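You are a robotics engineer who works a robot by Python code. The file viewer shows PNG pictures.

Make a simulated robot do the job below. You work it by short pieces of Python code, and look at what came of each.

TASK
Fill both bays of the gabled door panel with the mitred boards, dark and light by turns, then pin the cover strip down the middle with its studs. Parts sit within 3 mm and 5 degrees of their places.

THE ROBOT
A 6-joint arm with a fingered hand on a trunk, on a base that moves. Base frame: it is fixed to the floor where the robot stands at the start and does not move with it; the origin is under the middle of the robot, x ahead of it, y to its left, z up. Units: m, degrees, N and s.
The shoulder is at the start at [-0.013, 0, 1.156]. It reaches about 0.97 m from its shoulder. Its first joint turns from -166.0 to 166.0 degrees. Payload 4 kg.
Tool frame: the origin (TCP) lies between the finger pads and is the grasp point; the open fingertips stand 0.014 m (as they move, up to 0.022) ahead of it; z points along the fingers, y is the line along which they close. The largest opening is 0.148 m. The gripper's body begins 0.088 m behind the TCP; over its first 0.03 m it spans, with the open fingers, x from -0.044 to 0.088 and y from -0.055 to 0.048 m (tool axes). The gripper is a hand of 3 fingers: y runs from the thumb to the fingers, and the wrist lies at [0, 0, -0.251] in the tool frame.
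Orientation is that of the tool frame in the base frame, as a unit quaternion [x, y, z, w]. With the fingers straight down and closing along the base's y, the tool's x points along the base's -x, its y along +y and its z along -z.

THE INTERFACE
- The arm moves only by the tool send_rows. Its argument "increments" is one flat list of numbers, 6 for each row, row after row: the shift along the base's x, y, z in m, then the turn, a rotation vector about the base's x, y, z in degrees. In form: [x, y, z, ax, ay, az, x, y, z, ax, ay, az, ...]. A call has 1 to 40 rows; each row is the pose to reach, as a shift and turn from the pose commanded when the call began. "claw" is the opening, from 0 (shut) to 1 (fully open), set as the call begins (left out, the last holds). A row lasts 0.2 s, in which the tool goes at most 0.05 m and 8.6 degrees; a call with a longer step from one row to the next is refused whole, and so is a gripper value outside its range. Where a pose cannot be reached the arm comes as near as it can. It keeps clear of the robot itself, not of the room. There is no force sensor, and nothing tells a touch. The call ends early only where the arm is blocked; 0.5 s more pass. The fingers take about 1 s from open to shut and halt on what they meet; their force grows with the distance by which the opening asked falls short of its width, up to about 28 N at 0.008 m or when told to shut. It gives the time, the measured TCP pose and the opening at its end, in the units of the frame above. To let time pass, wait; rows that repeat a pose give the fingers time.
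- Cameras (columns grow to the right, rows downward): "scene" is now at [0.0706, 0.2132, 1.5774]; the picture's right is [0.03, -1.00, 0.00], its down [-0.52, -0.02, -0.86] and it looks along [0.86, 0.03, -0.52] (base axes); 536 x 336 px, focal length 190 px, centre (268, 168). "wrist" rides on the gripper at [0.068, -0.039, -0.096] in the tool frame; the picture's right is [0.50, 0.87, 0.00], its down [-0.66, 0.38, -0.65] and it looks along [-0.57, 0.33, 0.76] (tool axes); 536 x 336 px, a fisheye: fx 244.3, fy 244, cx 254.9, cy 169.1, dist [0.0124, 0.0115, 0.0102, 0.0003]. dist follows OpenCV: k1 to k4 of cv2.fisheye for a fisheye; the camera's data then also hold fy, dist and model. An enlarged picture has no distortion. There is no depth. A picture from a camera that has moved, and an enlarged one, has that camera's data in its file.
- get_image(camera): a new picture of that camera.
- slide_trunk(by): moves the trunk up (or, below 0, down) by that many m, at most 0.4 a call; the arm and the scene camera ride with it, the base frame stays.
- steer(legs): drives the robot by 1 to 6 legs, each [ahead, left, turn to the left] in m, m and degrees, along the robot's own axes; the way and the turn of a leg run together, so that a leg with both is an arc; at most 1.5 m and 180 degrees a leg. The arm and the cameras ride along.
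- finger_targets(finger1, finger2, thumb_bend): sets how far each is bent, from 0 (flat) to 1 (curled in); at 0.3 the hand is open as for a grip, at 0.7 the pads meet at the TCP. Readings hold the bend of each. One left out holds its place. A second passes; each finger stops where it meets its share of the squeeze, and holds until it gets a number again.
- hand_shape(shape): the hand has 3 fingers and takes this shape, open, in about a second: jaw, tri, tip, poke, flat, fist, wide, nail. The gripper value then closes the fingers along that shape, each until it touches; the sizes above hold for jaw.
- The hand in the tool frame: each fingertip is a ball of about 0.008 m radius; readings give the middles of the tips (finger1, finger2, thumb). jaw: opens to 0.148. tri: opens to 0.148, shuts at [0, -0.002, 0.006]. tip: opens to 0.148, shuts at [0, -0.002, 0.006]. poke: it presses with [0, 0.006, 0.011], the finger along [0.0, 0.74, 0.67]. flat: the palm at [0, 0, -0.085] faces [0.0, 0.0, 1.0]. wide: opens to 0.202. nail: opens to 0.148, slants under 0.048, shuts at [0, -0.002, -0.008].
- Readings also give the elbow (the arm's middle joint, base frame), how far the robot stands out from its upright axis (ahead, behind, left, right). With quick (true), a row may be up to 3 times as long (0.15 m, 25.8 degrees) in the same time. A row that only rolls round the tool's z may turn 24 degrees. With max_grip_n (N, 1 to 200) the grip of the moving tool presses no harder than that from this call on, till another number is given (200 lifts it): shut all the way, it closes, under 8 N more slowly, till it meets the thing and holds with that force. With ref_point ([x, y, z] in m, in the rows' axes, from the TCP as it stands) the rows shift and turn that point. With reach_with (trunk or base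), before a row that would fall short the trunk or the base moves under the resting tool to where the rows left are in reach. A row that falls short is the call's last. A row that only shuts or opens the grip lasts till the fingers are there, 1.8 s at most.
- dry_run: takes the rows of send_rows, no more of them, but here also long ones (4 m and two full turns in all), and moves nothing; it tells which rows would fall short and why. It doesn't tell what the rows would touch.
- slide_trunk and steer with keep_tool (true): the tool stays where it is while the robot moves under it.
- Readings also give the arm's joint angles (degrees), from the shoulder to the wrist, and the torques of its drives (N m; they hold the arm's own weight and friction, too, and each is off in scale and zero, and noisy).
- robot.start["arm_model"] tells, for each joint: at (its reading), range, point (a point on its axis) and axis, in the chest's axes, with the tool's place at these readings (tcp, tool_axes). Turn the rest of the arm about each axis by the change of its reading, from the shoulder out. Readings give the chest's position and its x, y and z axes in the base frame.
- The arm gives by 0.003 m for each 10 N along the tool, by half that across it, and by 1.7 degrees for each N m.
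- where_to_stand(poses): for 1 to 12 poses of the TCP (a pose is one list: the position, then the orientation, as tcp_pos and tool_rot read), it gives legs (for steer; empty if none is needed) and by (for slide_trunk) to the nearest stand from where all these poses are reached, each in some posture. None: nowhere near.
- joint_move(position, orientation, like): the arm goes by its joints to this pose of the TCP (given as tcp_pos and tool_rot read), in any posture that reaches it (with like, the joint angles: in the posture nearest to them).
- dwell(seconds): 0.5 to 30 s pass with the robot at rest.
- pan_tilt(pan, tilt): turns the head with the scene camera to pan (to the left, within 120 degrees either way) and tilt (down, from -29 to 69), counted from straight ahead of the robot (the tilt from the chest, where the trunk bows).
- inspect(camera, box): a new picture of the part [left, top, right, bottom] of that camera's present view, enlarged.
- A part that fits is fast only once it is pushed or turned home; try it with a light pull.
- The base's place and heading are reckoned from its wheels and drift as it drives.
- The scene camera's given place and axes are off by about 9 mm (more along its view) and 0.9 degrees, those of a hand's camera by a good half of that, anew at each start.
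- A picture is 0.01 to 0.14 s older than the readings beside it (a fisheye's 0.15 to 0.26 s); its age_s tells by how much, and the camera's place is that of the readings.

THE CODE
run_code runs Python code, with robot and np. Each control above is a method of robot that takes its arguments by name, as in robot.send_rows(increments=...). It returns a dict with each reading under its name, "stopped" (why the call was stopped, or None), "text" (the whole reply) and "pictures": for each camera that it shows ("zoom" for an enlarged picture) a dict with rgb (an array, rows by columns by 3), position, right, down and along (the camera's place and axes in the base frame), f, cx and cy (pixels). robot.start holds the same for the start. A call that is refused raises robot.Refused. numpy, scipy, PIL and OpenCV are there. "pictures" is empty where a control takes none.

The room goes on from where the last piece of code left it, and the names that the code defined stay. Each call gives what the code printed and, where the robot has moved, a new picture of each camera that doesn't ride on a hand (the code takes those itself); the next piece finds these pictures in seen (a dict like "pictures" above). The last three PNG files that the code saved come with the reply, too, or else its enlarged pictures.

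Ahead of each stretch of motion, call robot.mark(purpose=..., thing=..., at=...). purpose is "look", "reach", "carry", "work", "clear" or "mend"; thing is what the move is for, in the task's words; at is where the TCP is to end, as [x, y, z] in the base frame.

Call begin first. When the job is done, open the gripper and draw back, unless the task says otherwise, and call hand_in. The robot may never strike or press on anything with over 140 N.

Request:
begin()

```text
The code runs in /workdir/runs/start0.
clock: 0.0
tcp_pos: [0.4085, -0.3311, 1.0819]
tool_rot: [0.0, 1.0, 0.0, 0.001]
finger_gap: 0.148
shape: jaw
bend: [0.3, 0.3, 0.3]
fingertips: [[0.0709, 0.0408, 0.0057], [-0.0709, 0.0404, 0.0055], [0.0004, -0.0815, 0.0062]]
joint angles: [39.3, 25.0, 0.0, 89.4, 3.9, 61.5, -131.0]
joint torques: [1.19, -16.77, -1.19, -6.94, -0.2, 0.13, 0.12]
elbow: [0.1648, -0.1219, 1.4662]
trunk travel left (down, up): [-0.303, 0.014]
robot x, y, heading: [-0.0007, 0.0007, 0.1]
stands out: [0.493, 0.26, 0.332, 0.422]
chest position: [-0.0429, -0.0004, 1.1599]
chest axes: [[0.9956, 0.0, -0.0937], [0.0, 1.0, 0.0], [0.0937, 0.0, 0.9956]]
head pan, tilt: [1.8, 31.1]
at 0 s; pictures: scene
```

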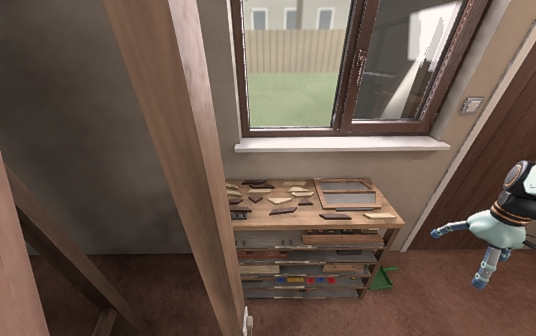

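```python
print(robot.start.keys())
for k,v in robot.start.items():
    if k not in('pictures','text'): print(k,v)
p=robot.start['pictures']['scene']
print({k:v for k,v in p.items() if k!='rgb'})
r=robot.inspect(camera='scene',box=[220,160,410,280])
print(r['text'])
z=r['pictures']['zoom']
print({k:v for k,v in z.items() if k!='rgb'}, z['rgb'].shape)
w=robot.get_image(camera='wrist')
print(w['text'])
from PIL import Image
Image.fromarray(w['pictures']['wrist']['rgb']).save('w.png')
Image.fromarray(z['rgb']).save('z.png')
Image.fromarray(p['rgb']).resize((1608,1008),Image.LANCZOS).save('s.png')
```

```text
dict_keys(['stopped', 'text', 'clock', 'tcp_pos', 'tool_rot', 'finger_gap', 'shape', 'bend', 'fingertips', 'joint angles', 'joint torques', 'elbow', 'trunk travel left (down, up)', 'robot x, y, heading', 'stands out', 'chest position', 'chest axes', 'head pan, tilt', 'pictures', 'arm_model'])
stopped None
clock 0.0
tcp_pos [0.4085, -0.3311, 1.0819]
tool_rot [0.0, 1.0, 0.0, 0.001]
finger_gap 0.148
shape jaw
bend [0.3, 0.3, 0.3]
fingertips [[0.0709, 0.0408, 0.0057], [-0.0709, 0.0404, 0.0055], [0.0004, -0.0815, 0.0062]]
joint angles [39.3, 25.0, 0.0, 89.4, 3.9, 61.5, -131.0]
joint torques [1.19, -16.77, -1.19, -6.94, -0.2, 0.13, 0.12]
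elbow [0.1648, -0.1219, 1.4662]
trunk travel left (down, up) [-0.303, 0.014]
robot x, y, heading [-0.0007, 0.0007, 0.1]
stands out [0.493, 0.26, 0.332, 0.422]
chest position [-0.0429, -0.0004, 1.1599]
chest axes [[0.9956, 0.0, -0.0937], [0.0, 1.0, 0.0], [0.0937, 0.0, 0.9956]]
head pan, tilt [1.8, 31.1]
arm_model {'at': [39.29, 24.96, 0.0, 89.41, 3.88, 61.52, -131.03], 'range': [[-164.0, 164.0], [-84.0, 118.0], [0.0, 0.0], [2.0, 147.0], [-164.0, 164.0], [-115.0, 115.0], [-172.0, 172.0]], 'point': [[0.03, 0.0, -0.1675], [0.03, 0.0, 0.0], [0.0667, -0.03, 0.1018], [0.179, -0.1219, 0.3234], [0.2691, -0.1956, 0.3124], [0.4347, -0.3312, 0.2155], [0.4413, -0.3312, 0.1458]], 'axis': [[0.0, 0.0, -1.0], [0.6333, 0.7739, 0.0], [0.0, 0.0, 0.0], [0.6333, 0.7739, 0.0], [0.705, -0.5769, -0.4125], [0.6534, 0.7545, 0.0617], [0.0939, 0.0, -0.9956]], 'slides': [False, False, False, False, False, False, False], 'tcp': [0.4583, -0.3312, -0.0341], 'tool_axes': [[-0.9956, -0.0001, -0.0939], [-0.0001, 1.0, 0.0], [0.0939, 0.0, -0.9956]]}
{'position': array([0.0706, 0.2132, 1.5774]), 'right': array([ 0.0311, -0.9995,  0.    ]), 'down': array([-0.5161, -0.0161, -0.8564]), 'along': array([ 0.856 ,  0.0266, -0.5163]), 'f': 190.1, 'cx': 268.0, 'cy': 168.0, 'age_s': 0.018}
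2.80 times; it has an f, cx and cy of its own
{'position': array([0.0706, 0.2132, 1.5774]), 'right': array([ 0.0311, -0.9995,  0.    ]), 'down': array([-0.5161, -0.0161, -0.8564]), 'along': array([ 0.856 ,  0.0266, -0.5163]), 'f': 532.4, 'cx': 136.4, 'cy': 22.4, 'age_s': 0.018} (336, 536, 3)
taken
at 0 s; pictures: w.png, z.png, s.png
```

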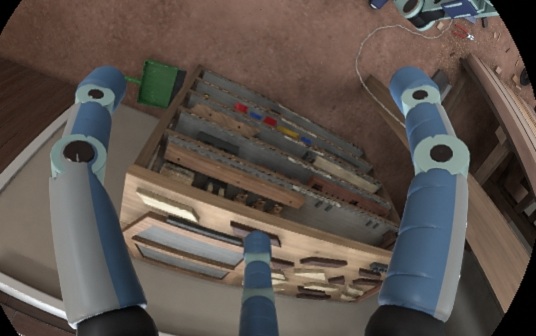

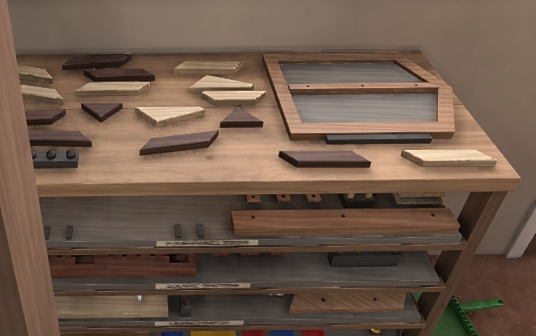

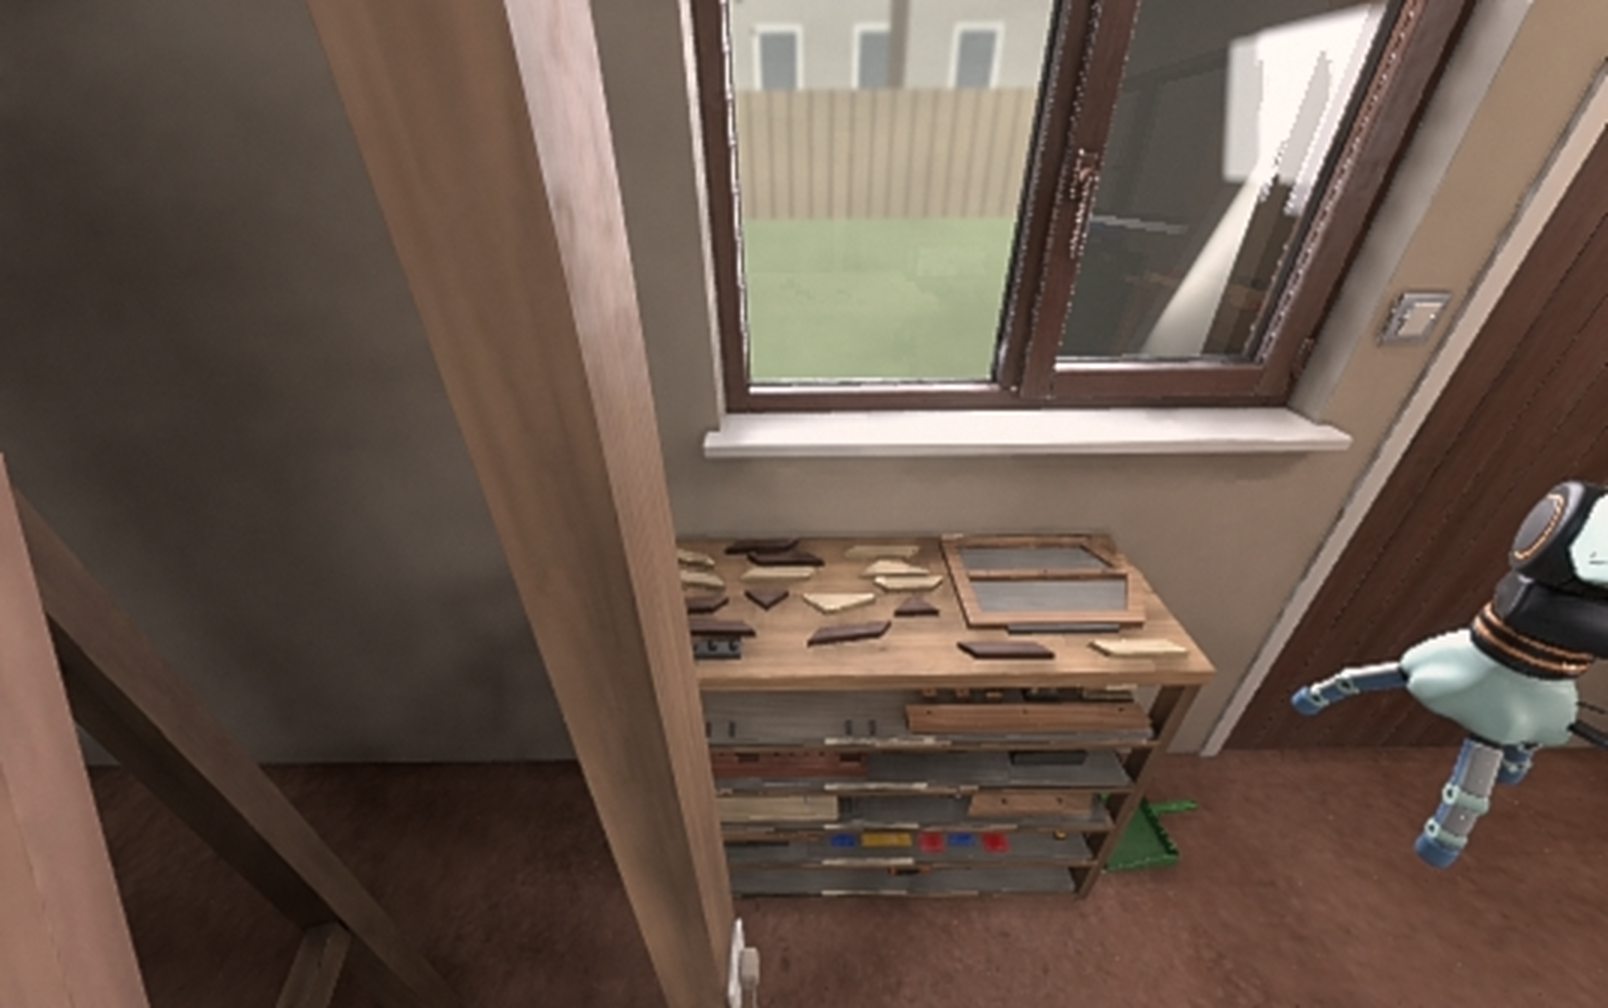

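```python
import cv2
def ray(p,u,v):
    if 'dist' in p and p.get('dist') is not None:
        K=np.array([[p['f'],0,p['cx']],[0,p.get('fy',p['f']),p['cy']],[0,0,1.]])
        xy=cv2.fisheye.undistortPoints(np.array([[[u,v]]],float),K,np.array(p['dist'],float))[0,0]
        x,y=xy
    else:
        x=(u-p['cx'])/p['f']; y=(v-p['cy'])/p['f']
    d=x*np.array(p['right'])+y*np.array(p['down'])+np.array(p['along'])
    return d/np.linalg.norm(d)
def onz(p,u,v,z):
    d=ray(p,u,v); o=np.array(p['position']); return o+d*(z-o[2])/d[2]
P0=p
for n,(u,v) in dict(legR=(362,298),wallR=(400,251),wallL=(100,255),legfl=(244,298),stand=(110,310)).items():
    print(n,onz(p,u,v,0).round(3))
for zt in (0.7,0.75,0.8,0.85,0.9):
    print(zt,onz(p,404,223,zt).round(3),onz(p,371,178,zt).round(3),onz(p,233,226,zt).round(3))
W0=w['pictures']['wrist']
print({k:v for k,v in W0.items() if k!='rgb'})
Image.fromarray(W0['rgb']).resize((1608,1008),Image.LANCZOS).save('w.png')
```

```text
legR [ 0.813 -0.472  0.   ]
wallR [ 1.226 -0.982  0.   ]
wallL [1.099 1.781 0.   ]
legfl [0.785 0.416 0.   ]
stand [0.677 1.367 0.   ]
0.7 [ 0.908 -0.583  0.7  ] [ 1.392 -0.593  0.7  ] [0.852 0.445 0.7  ]
0.75 [ 0.86  -0.537  0.75 ] [ 1.317 -0.547  0.75 ] [0.808 0.432 0.75 ]
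0.8 [ 0.812 -0.492  0.8  ] [ 1.242 -0.501  0.8  ] [0.763 0.419 0.8  ]
0.85 [ 0.765 -0.447  0.85 ] [ 1.166 -0.455  0.85 ] [0.719 0.406 0.85 ]
0.9 [ 0.717 -0.401  0.9  ] [ 1.091 -0.409  0.9  ] [0.674 0.392 0.9  ]
{'position': array([ 0.3421, -0.371 ,  1.1785]), 'right': array([-4.991e-01,  8.666e-01,  3.000e-04]), 'down': array([0.6567, 0.378 , 0.6526]), 'along': array([ 0.5654,  0.3259, -0.7577]), 'f': 244.3, 'cx': 254.9, 'cy': 169.1, 'fy': 244.0, 'dist': array([0.0124, 0.0115, 0.0102, 0.0003]), 'model': 'fisheye', 'age_s': 0.184}
at 0 s; pictures: w.png
```

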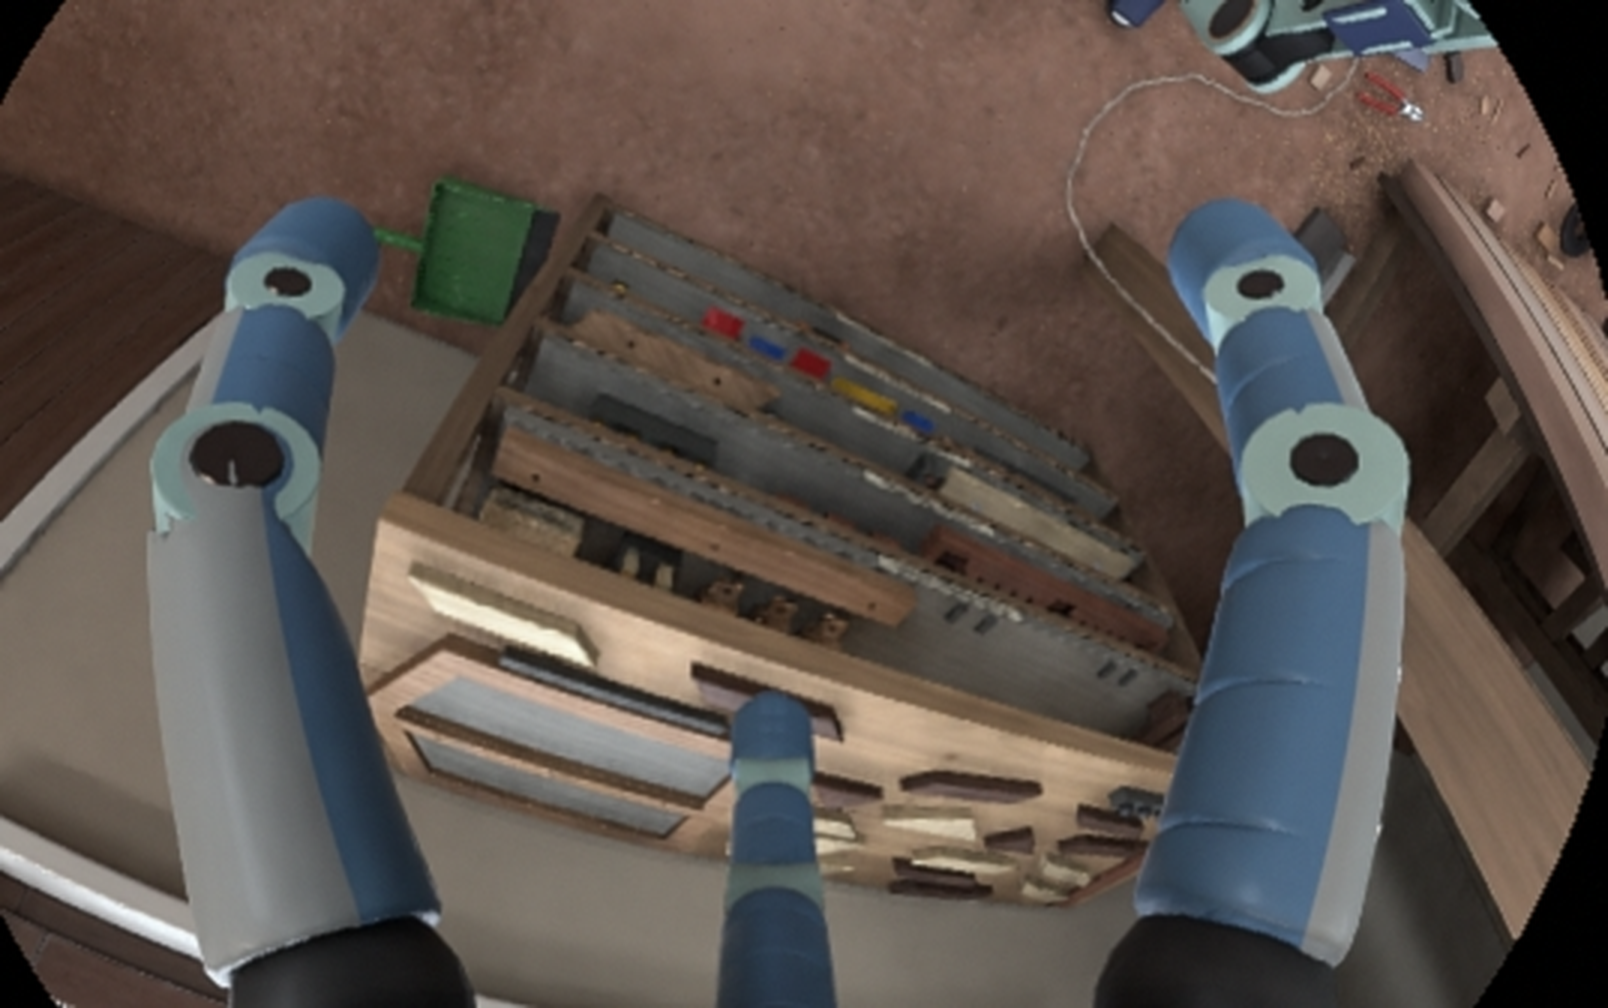

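```python
def tri(obs):
    A=np.zeros((3,3));b=np.zeros(3)
    for p,u,v in obs:
        d=ray(p,u,v);M=np.eye(3)-np.outer(d,d);A+=M;b+=M@np.array(p['position'])
    X=np.linalg.solve(A,b)
    res=[np.linalg.norm(np.cross(ray(p,u,v),X-np.array(p['position']))) for p,u,v in obs]
    return X,np.round(res,4)
for n,(u,v) in dict(post1=(1113,227),post2=(1087,258),cord1=(1070,190),cord2=(1100,110),cord3=(1190,77),cord4=(1300,113),leg=(600,197),sawleg=(1400,165),robotwheel=(1260,85)).items():
    print(n,onz(W0,u/3,v/3,0).round(3))
print(tri([(P0,404.5,223),(W0,388/3,495/3)]))
print(tri([(P0,363,298),(W0,600/3,197/3)]))
for u,v in[(168,0),(200,0),(103,0),(243,335),(220,335),(232,230),(190,230)]:
    d=ray(P0,u,v); print(u,v,np.degrees(np.arctan2(d[1],d[0])))
```

```text
post1 [0.354 0.341 0.   ]
post2 [0.428 0.34  0.   ]
cord1 [0.351 0.229 0.   ]
cord2 [0.21  0.182 0.   ]
cord3 [0.06  0.276 0.   ]
cord4 [-0.047  0.496  0.   ]
leg [ 0.773 -0.435  0.   ]
sawleg [-0.151  0.765  0.   ]
robotwheel [-0.024  0.393  0.   ]
(array([ 0.75844857, -0.45462349,  0.82433857]), array([0.0224, 0.0224]))
(array([ 0.73952566, -0.42521358,  0.12681101]), array([0.0129, 0.0129]))
168 0 23.618889729386524
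200 0 17.024466000233208
103 0 35.253998790023935
243 335 19.853808624960752
220 335 33.856014040971665
232 230 17.167779314664816
190 230 32.589591532852324
at 0 s; pictures: none, as the robot has not moved
```

```python
robot.mark(purpose="look",thing="floor between robot and bench",at=[0.4085,-0.3311,1.0819])
r=robot.pan_tilt(pan=0,tilt=60)
print(r['text'])
P1=robot.get_image(camera='scene')['pictures']['scene']
print({k:v for k,v in P1.items() if k!='rgb'})
Image.fromarray(P1['rgb']).resize((1608,1008),Image.LANCZOS).save('s.png')
```

```text
clock: 1.3
tcp_pos: [0.4085, -0.331, 1.0819]
tool_rot: [0.0, 1.0, 0.0, 0.001]
finger_gap: 0.148
shape: jaw
bend: [0.3, 0.3, 0.3]
fingertips: [[0.0709, 0.0408, 0.0057], [-0.0709, 0.0404, 0.0055], [0.0004, -0.0815, 0.0062]]
joint angles: [39.3, 25.0, 0.0, 89.4, 3.9, 61.5, -131.0]
joint torques: [0.68, -16.85, -1.19, -7.1, -0.23, 0.11, 0.12]
elbow: [0.1648, -0.1219, 1.4662]
trunk travel left (down, up): [-0.303, 0.014]
robot x, y, heading: [-0.0007, 0.0007, 0.1]
stands out: [0.493, 0.26, 0.335, 0.422]
chest position: [-0.0429, -0.0004, 1.1599]
chest axes: [[0.9956, 0.0, -0.0937], [0.0, 1.0, 0.0], [0.0937, 0.0, 0.9956]]
head pan, tilt: [0.0, 59.9]
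{'position': array([0.0429, 0.2101, 1.5327]), 'right': array([ 3.e-04, -1.e+00,  0.e+00]), 'down': array([-8.653e-01, -2.000e-04, -5.013e-01]), 'along': array([ 5.013e-01,  1.000e-04, -8.653e-01]), 'f': 190.1, 'cx': 268.0, 'cy': 168.0, 'age_s': 0.021}
at 1 s; pictures: scene, s.png
```

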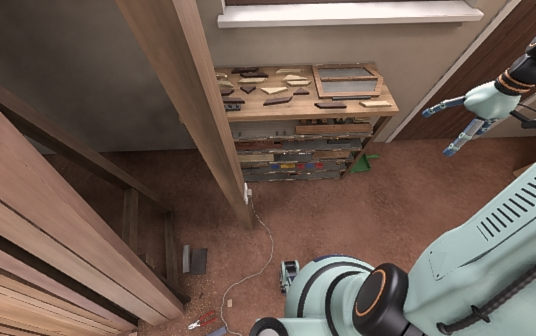

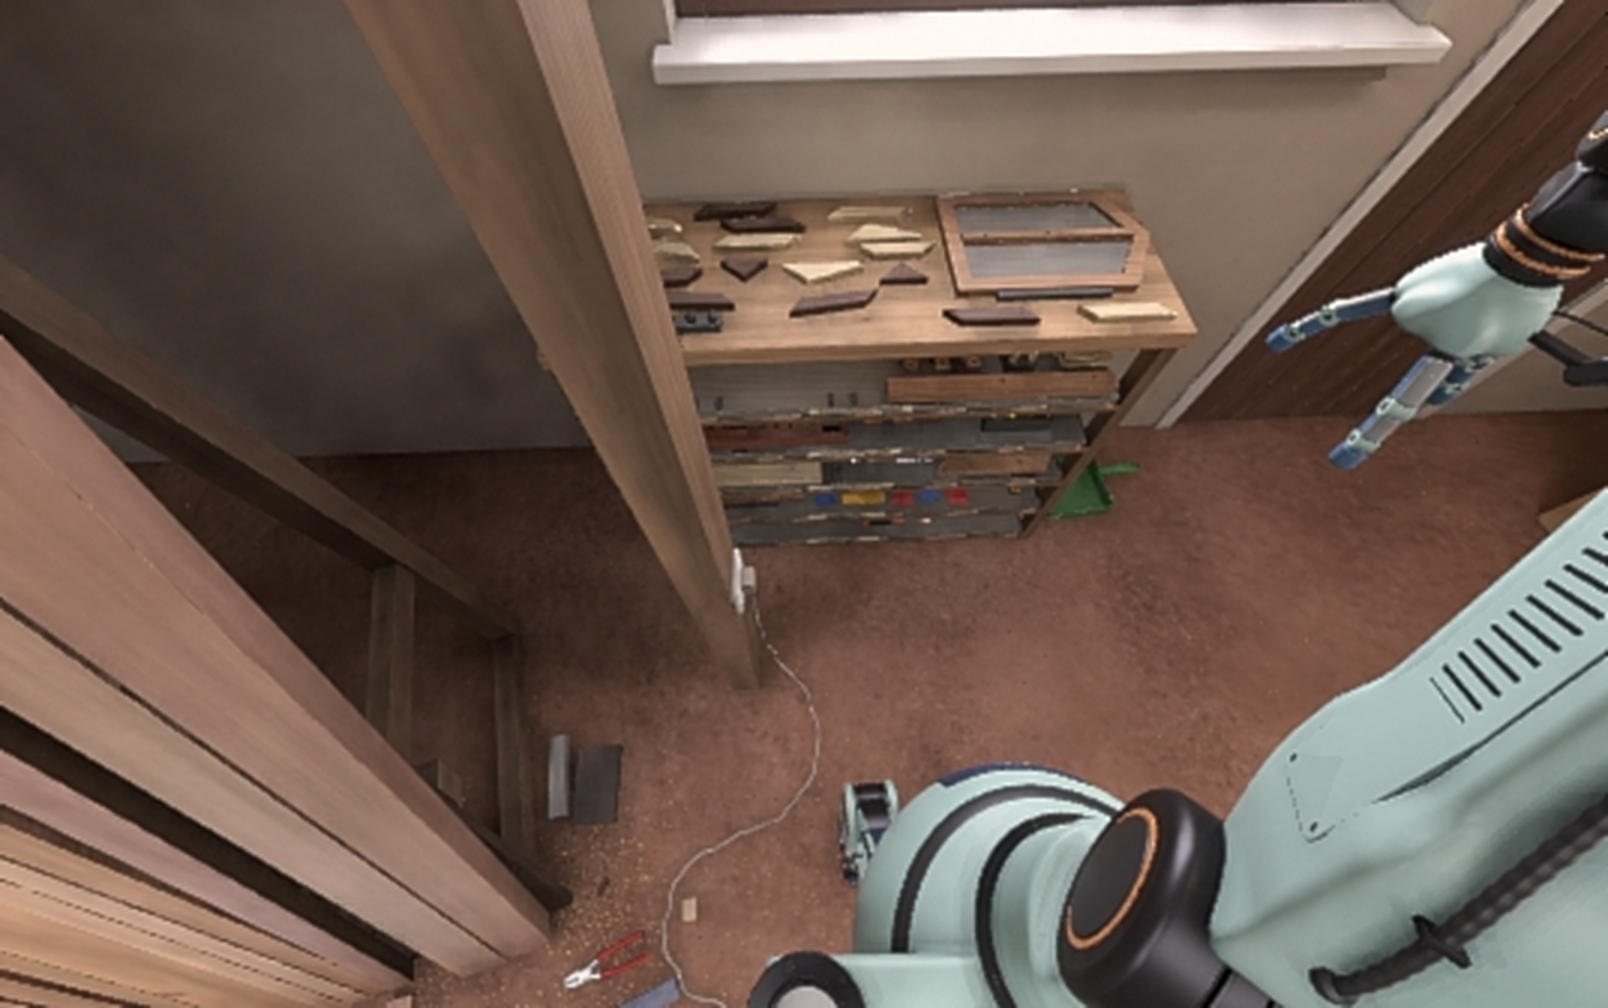

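```python
for n,(u,v) in dict(post1=(733,688),post2=(762,686),cord=(818,740),wheel=(843,785),wheel2=(895,783),leg=(1030,537),wallR=(1160,428),wallL=(300,455)).items():
    print(n,onz(P1,u/3,v/3,0).round(3),onz(P1,u/3,v/3,0.1).round(3))
print('base front',onz(P1,1020/3,765/3,0.2),onz(P1,1020/3,765/3,0.4))
for zt in (0.8,0.82,0.84):
    print(zt,[onz(P1,u/3,v/3,zt).round(3) for u,v in [(1196,331),(1125,190),(541,350),(690,348)]])
print(tri([(P1,1196/3,331/3),(W0,380/3,520/3)]))
print(tri([(P0,1215/3,668/3),(W0,380/3,520/3)]))
for zt in (1.0,1.1,1.2):
    print('sill',zt,[onz(P1,u/3,v/3,zt).round(3) for u,v in [(655,62),(1450,43),(678,17)]])
```

```text
post1 [0.374 0.396 0.   ] [0.353 0.384 0.1  ]
post2 [0.379 0.32  0.   ] [0.357 0.313 0.1  ]
cord [0.248 0.175 0.   ] [0.234 0.177 0.1  ]
wheel [0.146 0.116 0.   ] [0.139 0.122 0.1  ]
wheel2 [ 0.151 -0.01   0.   ] [0.144 0.004 0.1  ]
leg [ 0.816 -0.469  0.   ] [ 0.766 -0.425  0.1  ]
wallR [ 1.227 -0.988 -0.   ] [ 1.15 -0.91  0.1 ]
wallL [1.115 1.858 0.   ] [1.045 1.75  0.1  ]
base front [ 0.17121955 -0.25097255  0.2       ] [ 0.15196247 -0.1817788   0.4       ]
0.8 [array([ 0.828, -0.496,  0.8  ]), array([ 1.259, -0.489,  0.8  ]), array([0.781, 0.673, 0.8  ]), array([0.785, 0.411, 0.8  ])]
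0.82 [array([ 0.806, -0.477,  0.82 ]), array([ 1.226, -0.47 ,  0.82 ]), array([0.76 , 0.661, 0.82 ]), array([0.765, 0.406, 0.82 ])]
0.84 [array([ 0.785, -0.457,  0.84 ]), array([ 1.192, -0.451,  0.84 ]), array([0.74 , 0.648, 0.84 ]), array([0.745, 0.4  , 0.84 ])]
(array([ 0.77037815, -0.45245657,  0.83119332]), array([0.0164, 0.0164]))
(array([ 0.7599    , -0.45209713,  0.83716425]), array([0.0143, 0.0143]))
sill 1.0 [array([1.352, 0.502, 1.   ]), array([ 1.434, -1.101,  1.   ]), array([1.554, 0.48 , 1.   ])]
sill 1.1 [array([1.106, 0.447, 1.1  ]), array([ 1.173, -0.855,  1.1  ]), array([1.27 , 0.429, 1.1  ])]
sill 1.2 [array([0.861, 0.393, 1.2  ]), array([ 0.911, -0.609,  1.2  ]), array([0.987, 0.378, 1.2  ])]
at 1 s; pictures: none, as the robot has not moved
```

```python
def zoom(cam,box,name=None,scale=2):
    z=robot.inspect(camera=cam,box=list(map(int,box)))['pictures']['zoom']
    if name:
        im=Image.fromarray(z['rgb']); im.resize((im.width*scale,im.height*scale),Image.BICUBIC).save(name)
    return z
z1=zoom('scene',[240,236,400,336],'a.png')
z2=zoom('wrist',[340,0,500,100],'b.png')
z3=zoom('scene',[300,55,400,118],'c.png')
```

```text
at 1 s; pictures: a.png, b.png, c.png
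```

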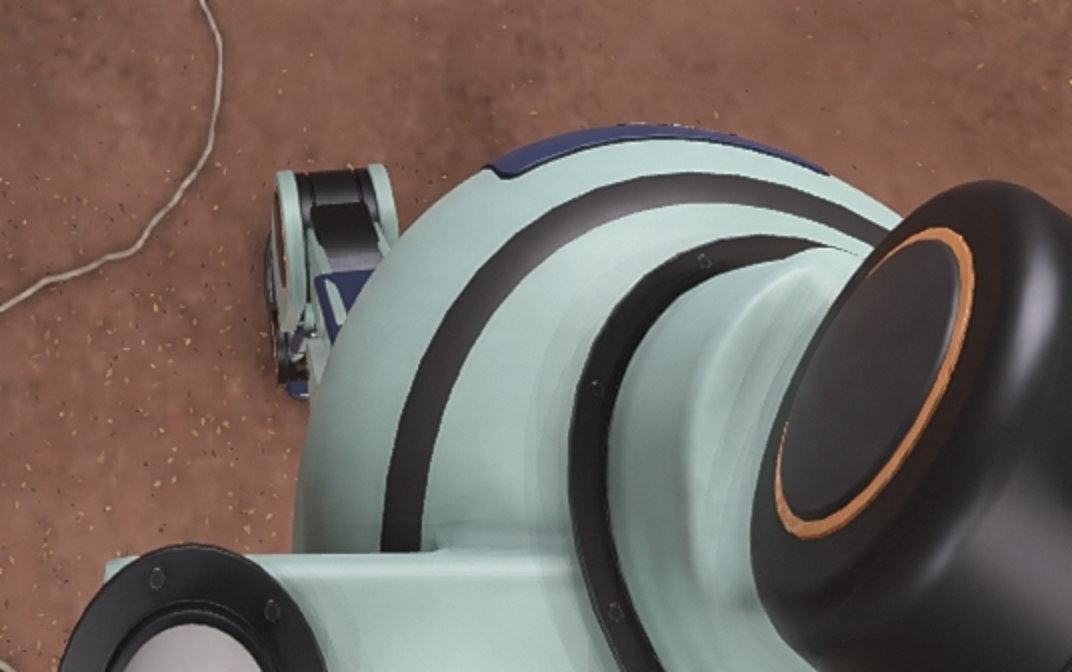

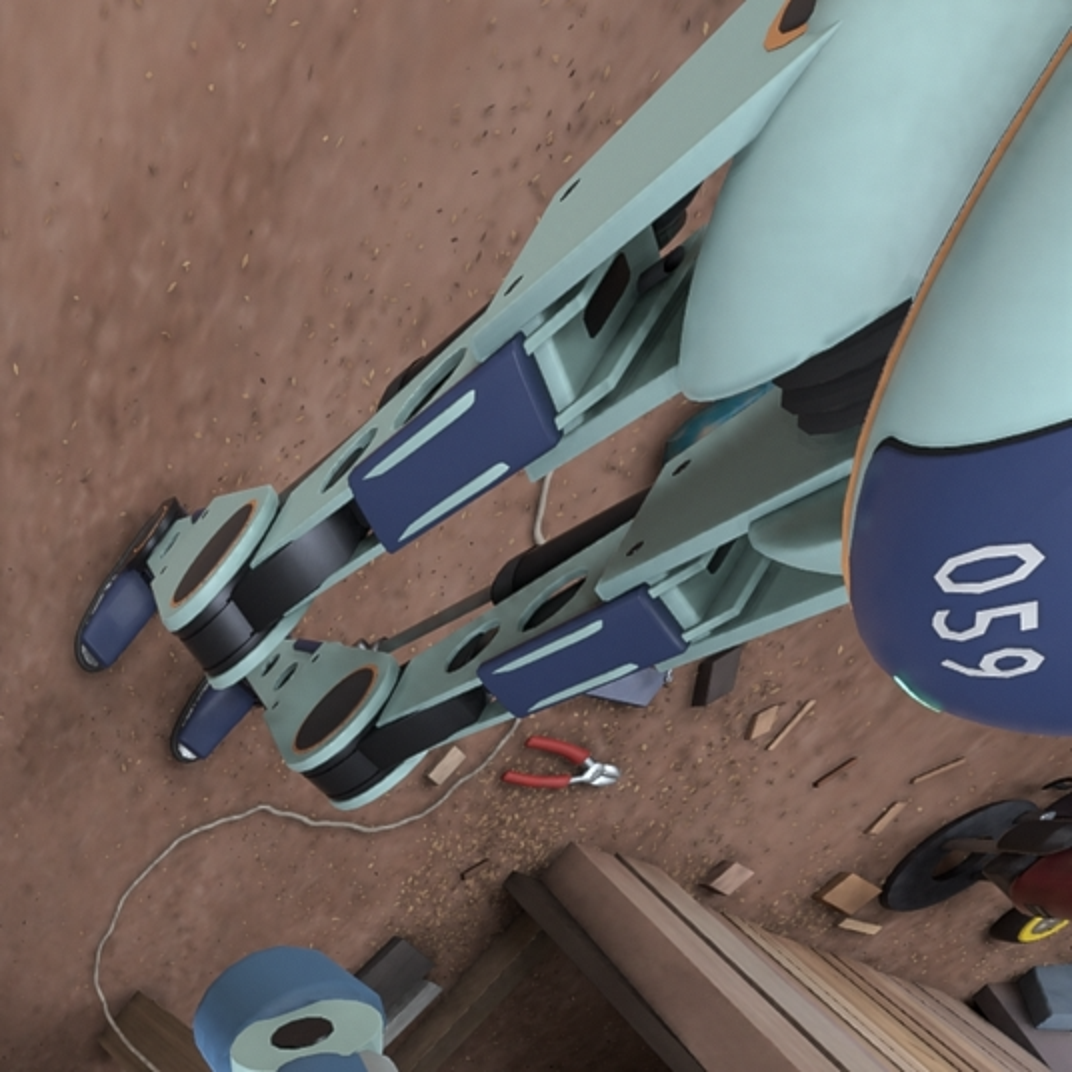

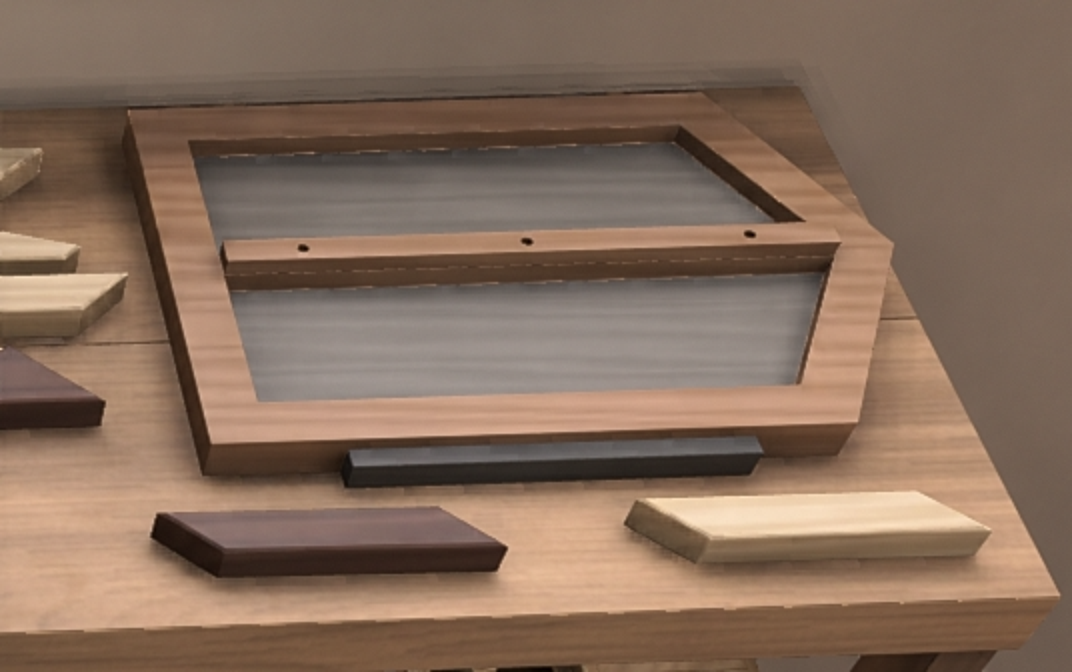

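```python
za=zoom('scene',[205,58,315,127],'a.png')
zb=zoom('wrist',[270,240,400,320],'b.png')
print({k:v for k,v in za.items() if k!='rgb'},za['rgb'].shape)
print({k:v for k,v in zb.items() if k!='rgb'},zb['rgb'].shape)
```

```text
{'position': array([0.0429, 0.2101, 1.5327]), 'right': array([ 3.e-04, -1.e+00,  0.e+00]), 'down': array([-8.653e-01, -2.000e-04, -5.013e-01]), 'along': array([ 5.013e-01,  1.000e-04, -8.653e-01]), 'f': 925.9, 'cx': 307.0, 'cy': 535.7, 'age_s': 0.021} (336, 536, 3)
{'position': array([ 0.3421, -0.371 ,  1.1785]), 'right': array([-4.991e-01,  8.666e-01,  4.000e-04]), 'down': array([0.6567, 0.3779, 0.6526]), 'along': array([ 0.5654,  0.3259, -0.7577]), 'f': 753.1, 'cx': -48.2, 'cy': -149.0, 'age_s': 0.153} (536, 536, 3)
at 1 s; pictures: a.png, b.png
```

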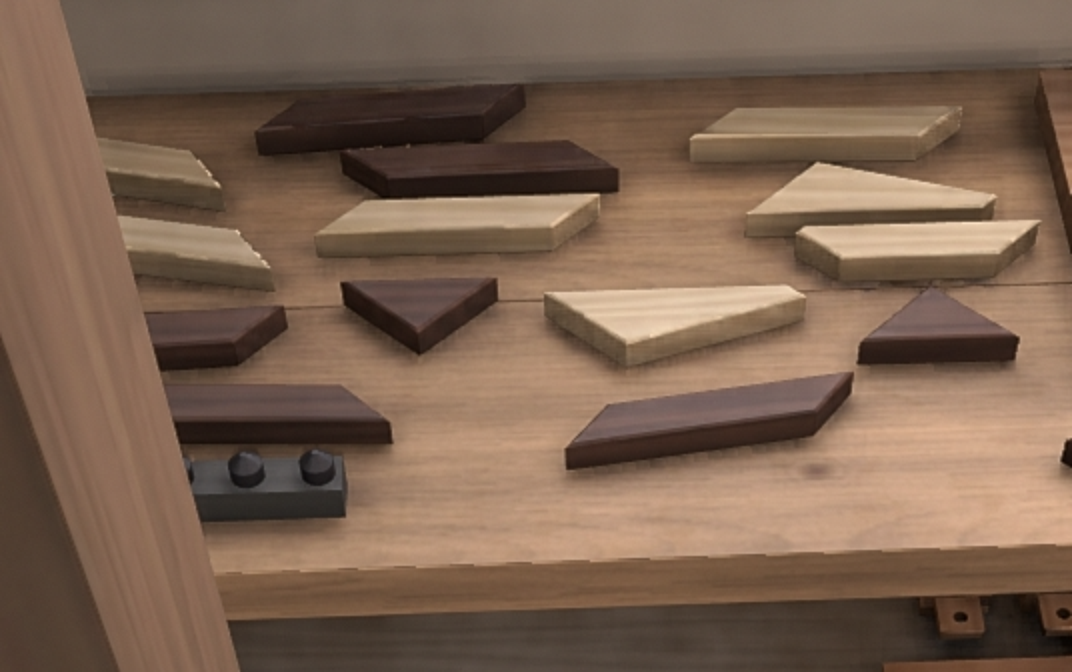

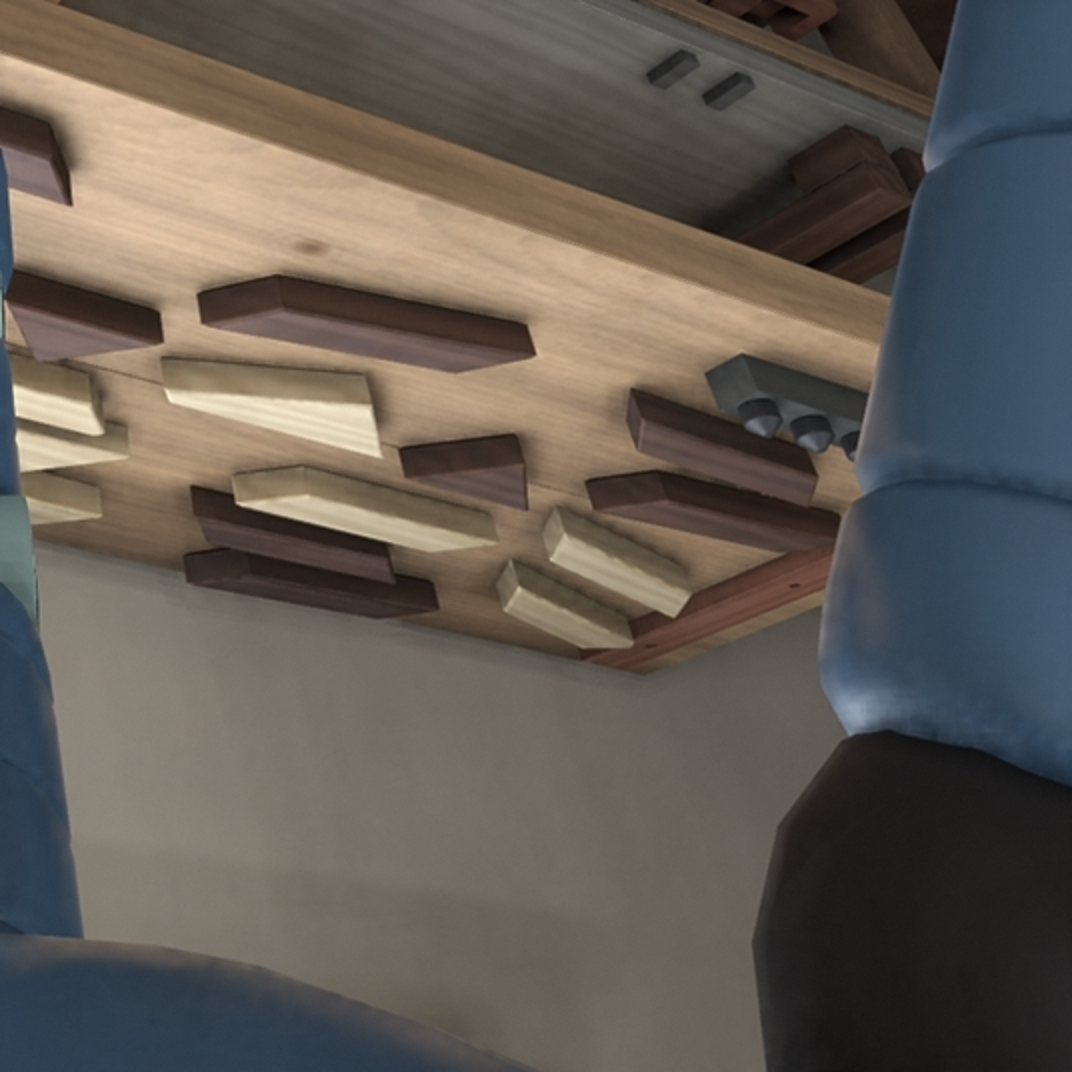

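```python
from scipy.spatial.transform import Rotation as Rot
def Rdown(yaw):
    # fingers down; yaw=0: closing along base y
    return Rot.from_euler('z',yaw,degrees=True)*Rot.from_quat([0,1,0,0])
def pose(x,y,z,yaw): return [x,y,z]+list(Rdown(yaw).as_quat())
for n,(u,v) in dict(backdark=(390,105),backlight=(830,120),leftback=(110,150),stud=(317,460),benchback=(600,85),benchfront=(600,555)).items():
    print(n,onz(za,u/2,v/2,0.85).round(3))
for n,(u,v) in dict(leftback=(570,612),strip1=(650,647),strip2=(795,585),corner=(645,672),stud=(760,425)).items():
    print(n,onz(zb,u/2,v/2,0.85).round(3))
for n,(u,v) in dict(a=(190,141),b=(680,127),c=(802,383),d=(257,402),e=(835,243)).items():
    print(n,onz(z3,u/2,v/2,0.86).round(3))
for yaw in (90,-90):
  for ps in ([pose(1.08,0.47,0.85,yaw),pose(0.98,0.58,0.85,0),pose(1.08,-0.32,0.86,yaw),pose(0.8,-0.37,0.85,yaw)],[pose(1.12,0.3,0.85,yaw),pose(1.08,-0.32,0.86,yaw)]):
    r=robot.where_to_stand(poses=ps); print(r['text'])
```

```text
backdark [1.12  0.347 0.85 ]
backlight [1.105 0.079 0.85 ]
leftback [1.076 0.512 0.85 ]
stud [0.811 0.367 0.85 ]
benchback [1.141 0.219 0.85 ]
benchfront [0.742 0.217 0.85 ]
leftback [1.013 0.477 0.85 ]
strip1 [1.031 0.566 0.85 ]
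strip2 [0.916 0.558 0.85 ]
corner [1.066 0.599 0.85 ]
stud [0.783 0.369 0.85 ]
a [ 1.11  -0.081  0.86 ]
b [ 1.123 -0.354  0.86 ]
c [ 0.909 -0.361  0.86 ]
d [ 0.895 -0.086  0.86 ]
e [ 1.021 -0.41   0.86 ]
legs: None
by: None
legs: None
by: None
legs: None
by: None
legs: None
by: None
at 1 s; pictures: scene
```

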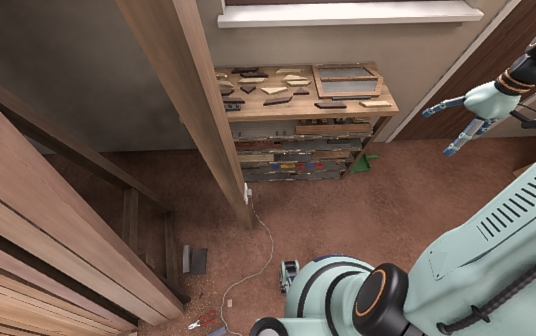

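```python
for ps in ([pose(1.08,0.47,0.85,90)],[pose(1.08,0.47,0.85,0)],[pose(1.12,0.3,0.85,90)],[pose(1.08,-0.32,0.86,90)],[pose(1.08,-0.32,0.86,-90)],[pose(0.98,0.58,0.85,0)],[pose(1.08,-0.32,0.86,90),pose(1.1,0.08,0.85,90)],[pose(0.9,-0.1,0.86,90)]):
    r=robot.where_to_stand(poses=ps); print(np.round(ps,2)[:,:3].tolist(),r['text'].replace('\n',' '))
t0=np.array(robot.start['tcp_pos'])
for tgt in [(0.6,0,0.86),(0.65,0,0.86),(0.7,0,0.86),(0.75,0,0.86),(0.55,0.45,0.86),(0.45,0.5,0.86),(0.3,0.4,0.86),(0.25,0,0.86),(0.25,-0.3,0.86)]:
    r=robot.dry_run(increments=list(np.array(tgt)-t0)+[0,0,0]); print(tgt,r['text'])
```

```text
[[1.08, 0.47, 0.85]] legs: [[0.825, 0.975, 0.0]] by: 0.0
[[1.08, 0.47, 0.85]] legs: [[0.825, 0.975, 0.0]] by: 0.0
[[1.12, 0.3, 0.85]] legs: None by: None
[[1.08, -0.32, 0.86]] legs: [[0.45, -0.225, 0.0]] by: 0.0
[[1.08, -0.32, 0.86]] legs: [[0.45, -0.3, 0.0]] by: 0.0
[[0.98, 0.58, 0.85]] legs: [[0.825, 0.975, 0.0]] by: 0.0
[[1.08, -0.32, 0.86], [1.1, 0.08, 0.85]] legs: [[0.45, -0.075, 0.0], [0.0, 0.0, 30.0]] by: 0.0
[[0.9, -0.1, 0.86]] legs: [[0.375, -0.15, 0.0]] by: 0.0
(0.6, 0, 0.86) every row is in reach
fingertips at the last pose, as now bent (base frame): [[0.53, 0.041, 0.854], [0.672, 0.041, 0.854], [0.601, -0.082, 0.854]]
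(0.65, 0, 0.86) every row is in reach
fingertips at the last pose, as now bent (base frame): [[0.58, 0.041, 0.854], [0.722, 0.041, 0.854], [0.651, -0.082, 0.854]]
(0.7, 0, 0.86) every row is in reach
fingertips at the last pose, as now bent (base frame): [[0.63, 0.041, 0.854], [0.772, 0.041, 0.854], [0.701, -0.082, 0.854]]
(0.75, 0, 0.86) would fall short: row 1 (row 1: the arm is stretched; short by 0.064 m and 0.0 degrees; no clear posture reaches the last pose from here; it does with the base 0.1 m ahead and 0.0 to the left; it does with the tool turned by [0.0, -30.0, 0.0] degrees about the base axes; with reach_with the robot looks for a place from which the rows are in reach)
fingertips at the last pose, as now bent (base frame): [[0.68, 0.041, 0.854], [0.822, 0.041, 0.854], [0.751, -0.082, 0.854]]
(0.55, 0.45, 0.86) every row is in reach
fingertips at the last pose, as now bent (base frame): [[0.48, 0.491, 0.854], [0.622, 0.491, 0.854], [0.551, 0.368, 0.854]]
(0.45, 0.5, 0.86) every row is in reach
fingertips at the last pose, as now bent (base frame): [[0.38, 0.541, 0.854], [0.522, 0.541, 0.854], [0.451, 0.418, 0.854]]
(0.3, 0.4, 0.86) every row is in reach
fingertips at the last pose, as now bent (base frame): [[0.23, 0.441, 0.854], [0.372, 0.441, 0.854], [0.301, 0.318, 0.854]]
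(0.25, 0, 0.86) would fall short: row 1 (row 1: joint 3 at its end (1 is at the shoulder); short by 0.031 m and 0.0 degrees; the last pose is in reach with the trunk moved by -0.05 m; with reach_with the robot looks for a place from which the rows are in reach)
fingertips at the last pose, as now bent (base frame): [[0.18, 0.041, 0.854], [0.322, 0.041, 0.854], [0.251, -0.082, 0.854]]
(0.25, -0.3, 0.86) every row is in reach
fingertips at the last pose, as now bent (base frame): [[0.18, -0.259, 0.854], [0.322, -0.259, 0.854], [0.251, -0.382, 0.854]]
at 1 s; pictures: scene
```

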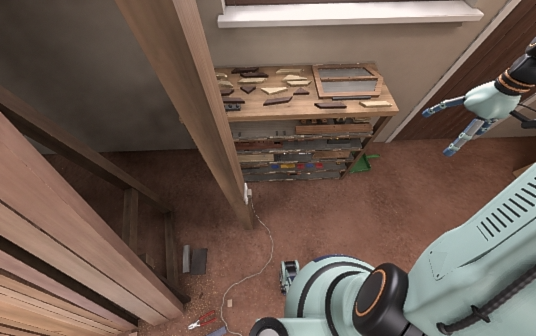

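```python
for x in (1.08,1.12,1.15,1.18,1.22,1.26,1.3):
    for y in (-0.15,0.1):
        r=robot.where_to_stand(poses=[pose(x,y,0.88,90)]); print(x,y,r['text'].replace('\n',' '))
for xy in [(1.0,0.3),(1.05,0.3),(1.08,0.3),(0.95,0.4),(1.0,0.4),(0.9,0.5),(0.85,0.5),(0.85,0.55)]:
    r=robot.where_to_stand(poses=[pose(*xy,0.88,90),pose(0.9,-0.2,0.88,90)]); print(xy,r['text'].replace('\n',' '))
```

```text
1.08 -0.15 legs: [[0.45, -0.075, 0.0]] by: 0.0
1.08 0.1 legs: [[0.45, -0.075, 0.0]] by: 0.0
1.12 -0.15 legs: [[0.45, -0.075, 0.0], [0.0, 0.0, 15.0]] by: 0.0
1.12 0.1 legs: [[0.45, 0.0, 0.0], [0.0, 0.0, -60.0]] by: 0.0
1.15 -0.15 legs: None by: None
1.15 0.1 legs: None by: None
1.18 -0.15 legs: None by: None
1.18 0.1 legs: None by: None
1.22 -0.15 legs: None by: None
1.22 0.1 legs: None by: None
1.26 -0.15 legs: None by: None
1.26 0.1 legs: None by: None
1.3 -0.15 legs: None by: None
1.3 0.1 legs: None by: None
(1.0, 0.3) legs: [[0.45, 0.0, 0.0], [0.0, 0.0, -30.0]] by: 0.0
(1.05, 0.3) legs: [[0.45, 0.0, 0.0], [0.0, 0.0, -30.0]] by: 0.0
(1.08, 0.3) legs: [[0.45, 0.0, 0.0], [0.0, 0.0, -90.0]] by: -0.1
(0.95, 0.4) legs: [[0.45, 0.0, 0.0], [0.0, 0.0, -30.0]] by: 0.0
(1.0, 0.4) legs: [[0.45, 0.0, 0.0], [0.0, 0.0, -30.0]] by: 0.0
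(0.9, 0.5) legs: [[0.45, 0.0, 0.0], [0.0, 0.0, -30.0]] by: 0.0
(0.85, 0.5) legs: [[0.45, 0.0, 0.0], [0.0, 0.0, -30.0]] by: 0.0
(0.85, 0.55) legs: [[0.45, 0.0, 0.0], [0.0, 0.0, -30.0]] by: 0.0
at 1 s; pictures: scene
```

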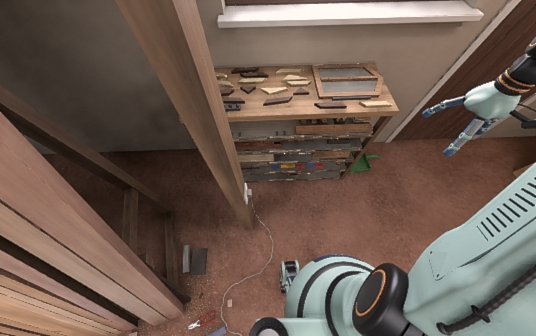

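```python
for a in (50,60,70,80,90):
    for rad,z in ((0.70,0.86),(0.55,0.86),(0.55,0.95)):
        tgt=np.array([-0.013+rad*np.cos(np.radians(a)),rad*np.sin(np.radians(a)),z])
        mid=np.array([0.55,0.1,0.95])
        r=robot.dry_run(increments=list(mid-t0)+[0,0,0]+list(tgt-t0)+[0,0,0]); print(a,rad,z,r['text'].split('\n')[0][:200])
for rad in (0.71,0.715,0.72,0.725,0.73):
    tgt=np.array([-0.013+rad,0,0.86])
    r=robot.dry_run(increments=list(tgt-t0)+[0,0,0]); print(rad,r['text'].split('\n')[0][:250])
print(tri([(P0,706/3,440/3),(P1,655/3,62/3)]))
zs=zoom('scene',[205,0,295,56],'a.png')
```

```text
50 0.7 0.86 every row is in reach
50 0.55 0.86 every row is in reach
50 0.55 0.95 every row is in reach
60 0.7 0.86 every row is in reach
60 0.55 0.86 every row is in reach
60 0.55 0.95 every row is in reach
70 0.7 0.86 every row is in reach
70 0.55 0.86 every row is in reach
70 0.55 0.95 every row is in reach
80 0.7 0.86 every row is in reach
80 0.55 0.86 every row is in reach
80 0.55 0.95 every row is in reach
90 0.7 0.86 every row is in reach
90 0.55 0.86 every row is in reach
90 0.55 0.95 would fall short: row 2 (row 2: the arm would meet the robot's body; short by 0.096 m and 0.0 degrees; no clear posture reaches the last pose from here; it does with the base -0.1 m ahead and 0.0 to t
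0.71 every row is in reach
0.715 every row is in reach
0.72 every row is in reach
0.725 would fall short: row 1 (row 1: the arm is stretched; short by 0.006 m and 0.0 degrees; no clear posture reaches the last pose from here; it does with the base 0.1 m ahead and 0.0 to the left; it does with the tool turned by [0.0, -15.0, 0.0] degrees
0.73 would fall short: row 1 (row 1: the arm is stretched; short by 0.013 m and 0.0 degrees; no clear posture reaches the last pose from here; it does with the base 0.1 m ahead and 0.0 to the left; it does with the tool turned by [0.0, -15.0, 0.0] degrees
(array([1.06097952, 0.43434167, 1.11891141]), array([0.0029, 0.0029]))
at 1 s; pictures: scene, a.png
```

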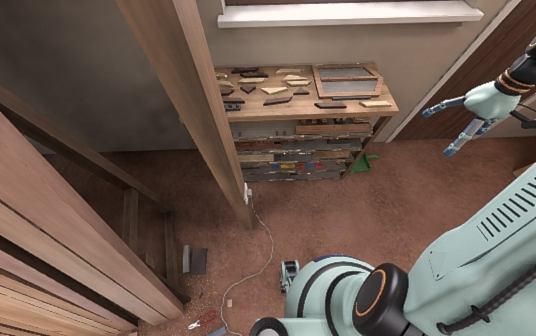

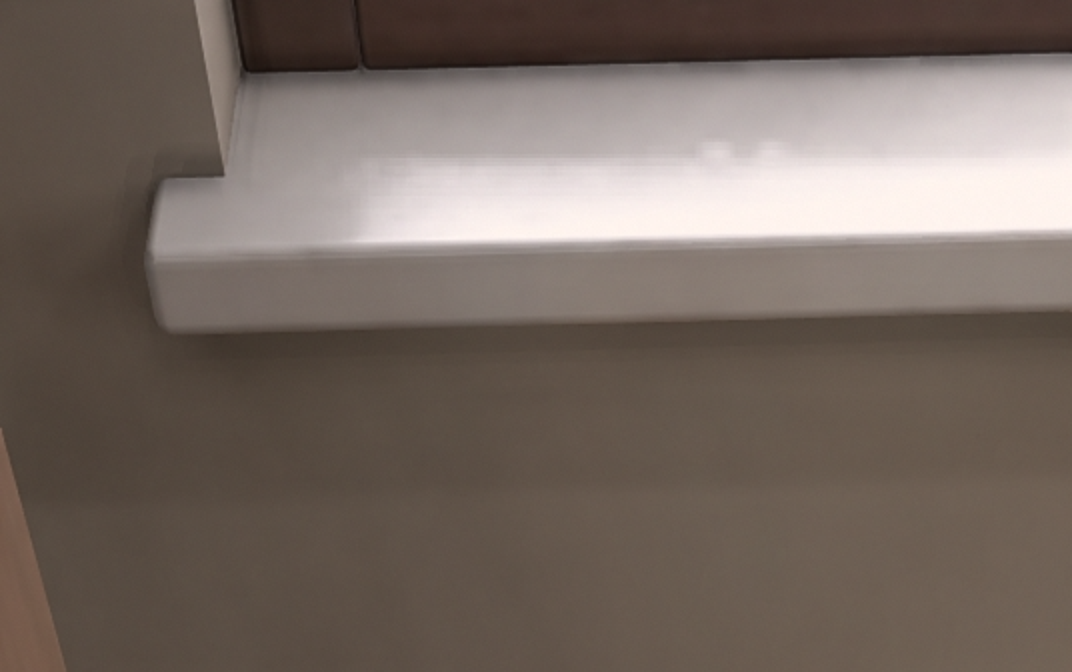

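```python
# keep sharp reference views from the start for later triangulation
REF=[zoom('scene',b) for b in ([205,58,295,114],[270,58,360,114],[315,58,405,114],[400,0,490,56])]
robot.mark(purpose="reach",thing="bench with the door panel and boards",at=[0.63,-0.63,1.08])
r=robot.steer(legs=[[0.45,-0.03,-30]])
print(r['text'])
P2=robot.get_image(camera='scene')['pictures']['scene']
print({k:v for k,v in P2.items() if k!='rgb'})
Image.fromarray(P2['rgb']).resize((1608,1008),Image.LANCZOS).save('s.png')
```

```text
clock: 4.2
tcp_pos: [0.5922, -0.6385, 1.0831]
tool_rot: [0.271, 0.963, 0.0, 0.001]
finger_gap: 0.148
shape: jaw
bend: [0.3, 0.3, 0.3]
fingertips: [[0.0709, 0.0408, 0.0057], [-0.0709, 0.0404, 0.0055], [0.0004, -0.0815, 0.0062]]
joint angles: [39.3, 24.9, 0.0, 89.4, 3.9, 61.6, -131.0]
joint torques: [0.58, -16.75, -1.2, -7.25, -0.03, 0.02, 0.08]
elbow: [0.4928, -0.3345, 1.4632]
trunk travel left (down, up): [-0.303, 0.014]
robot x, y, heading: [0.417, -0.1434, -31.7]
stands out: [0.491, 0.26, 0.335, 0.422]
chest position: [0.3785, -0.12, 1.1593]
chest axes: [[0.8503, -0.5181, -0.0928], [0.5203, 0.854, -0.0002], [0.0794, -0.0481, 0.9957]]
head pan, tilt: [0.0, 59.9]
{'position': array([0.5606, 0.0149, 1.5325]), 'right': array([-5.201e-01, -8.541e-01,  2.000e-04]), 'down': array([-0.7385,  0.4495, -0.5025]), 'along': array([ 0.4291, -0.2615, -0.8646]), 'f': 190.1, 'cx': 268.0, 'cy': 168.0, 'age_s': 0.022}
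at 4 s; pictures: scene, s.png
```

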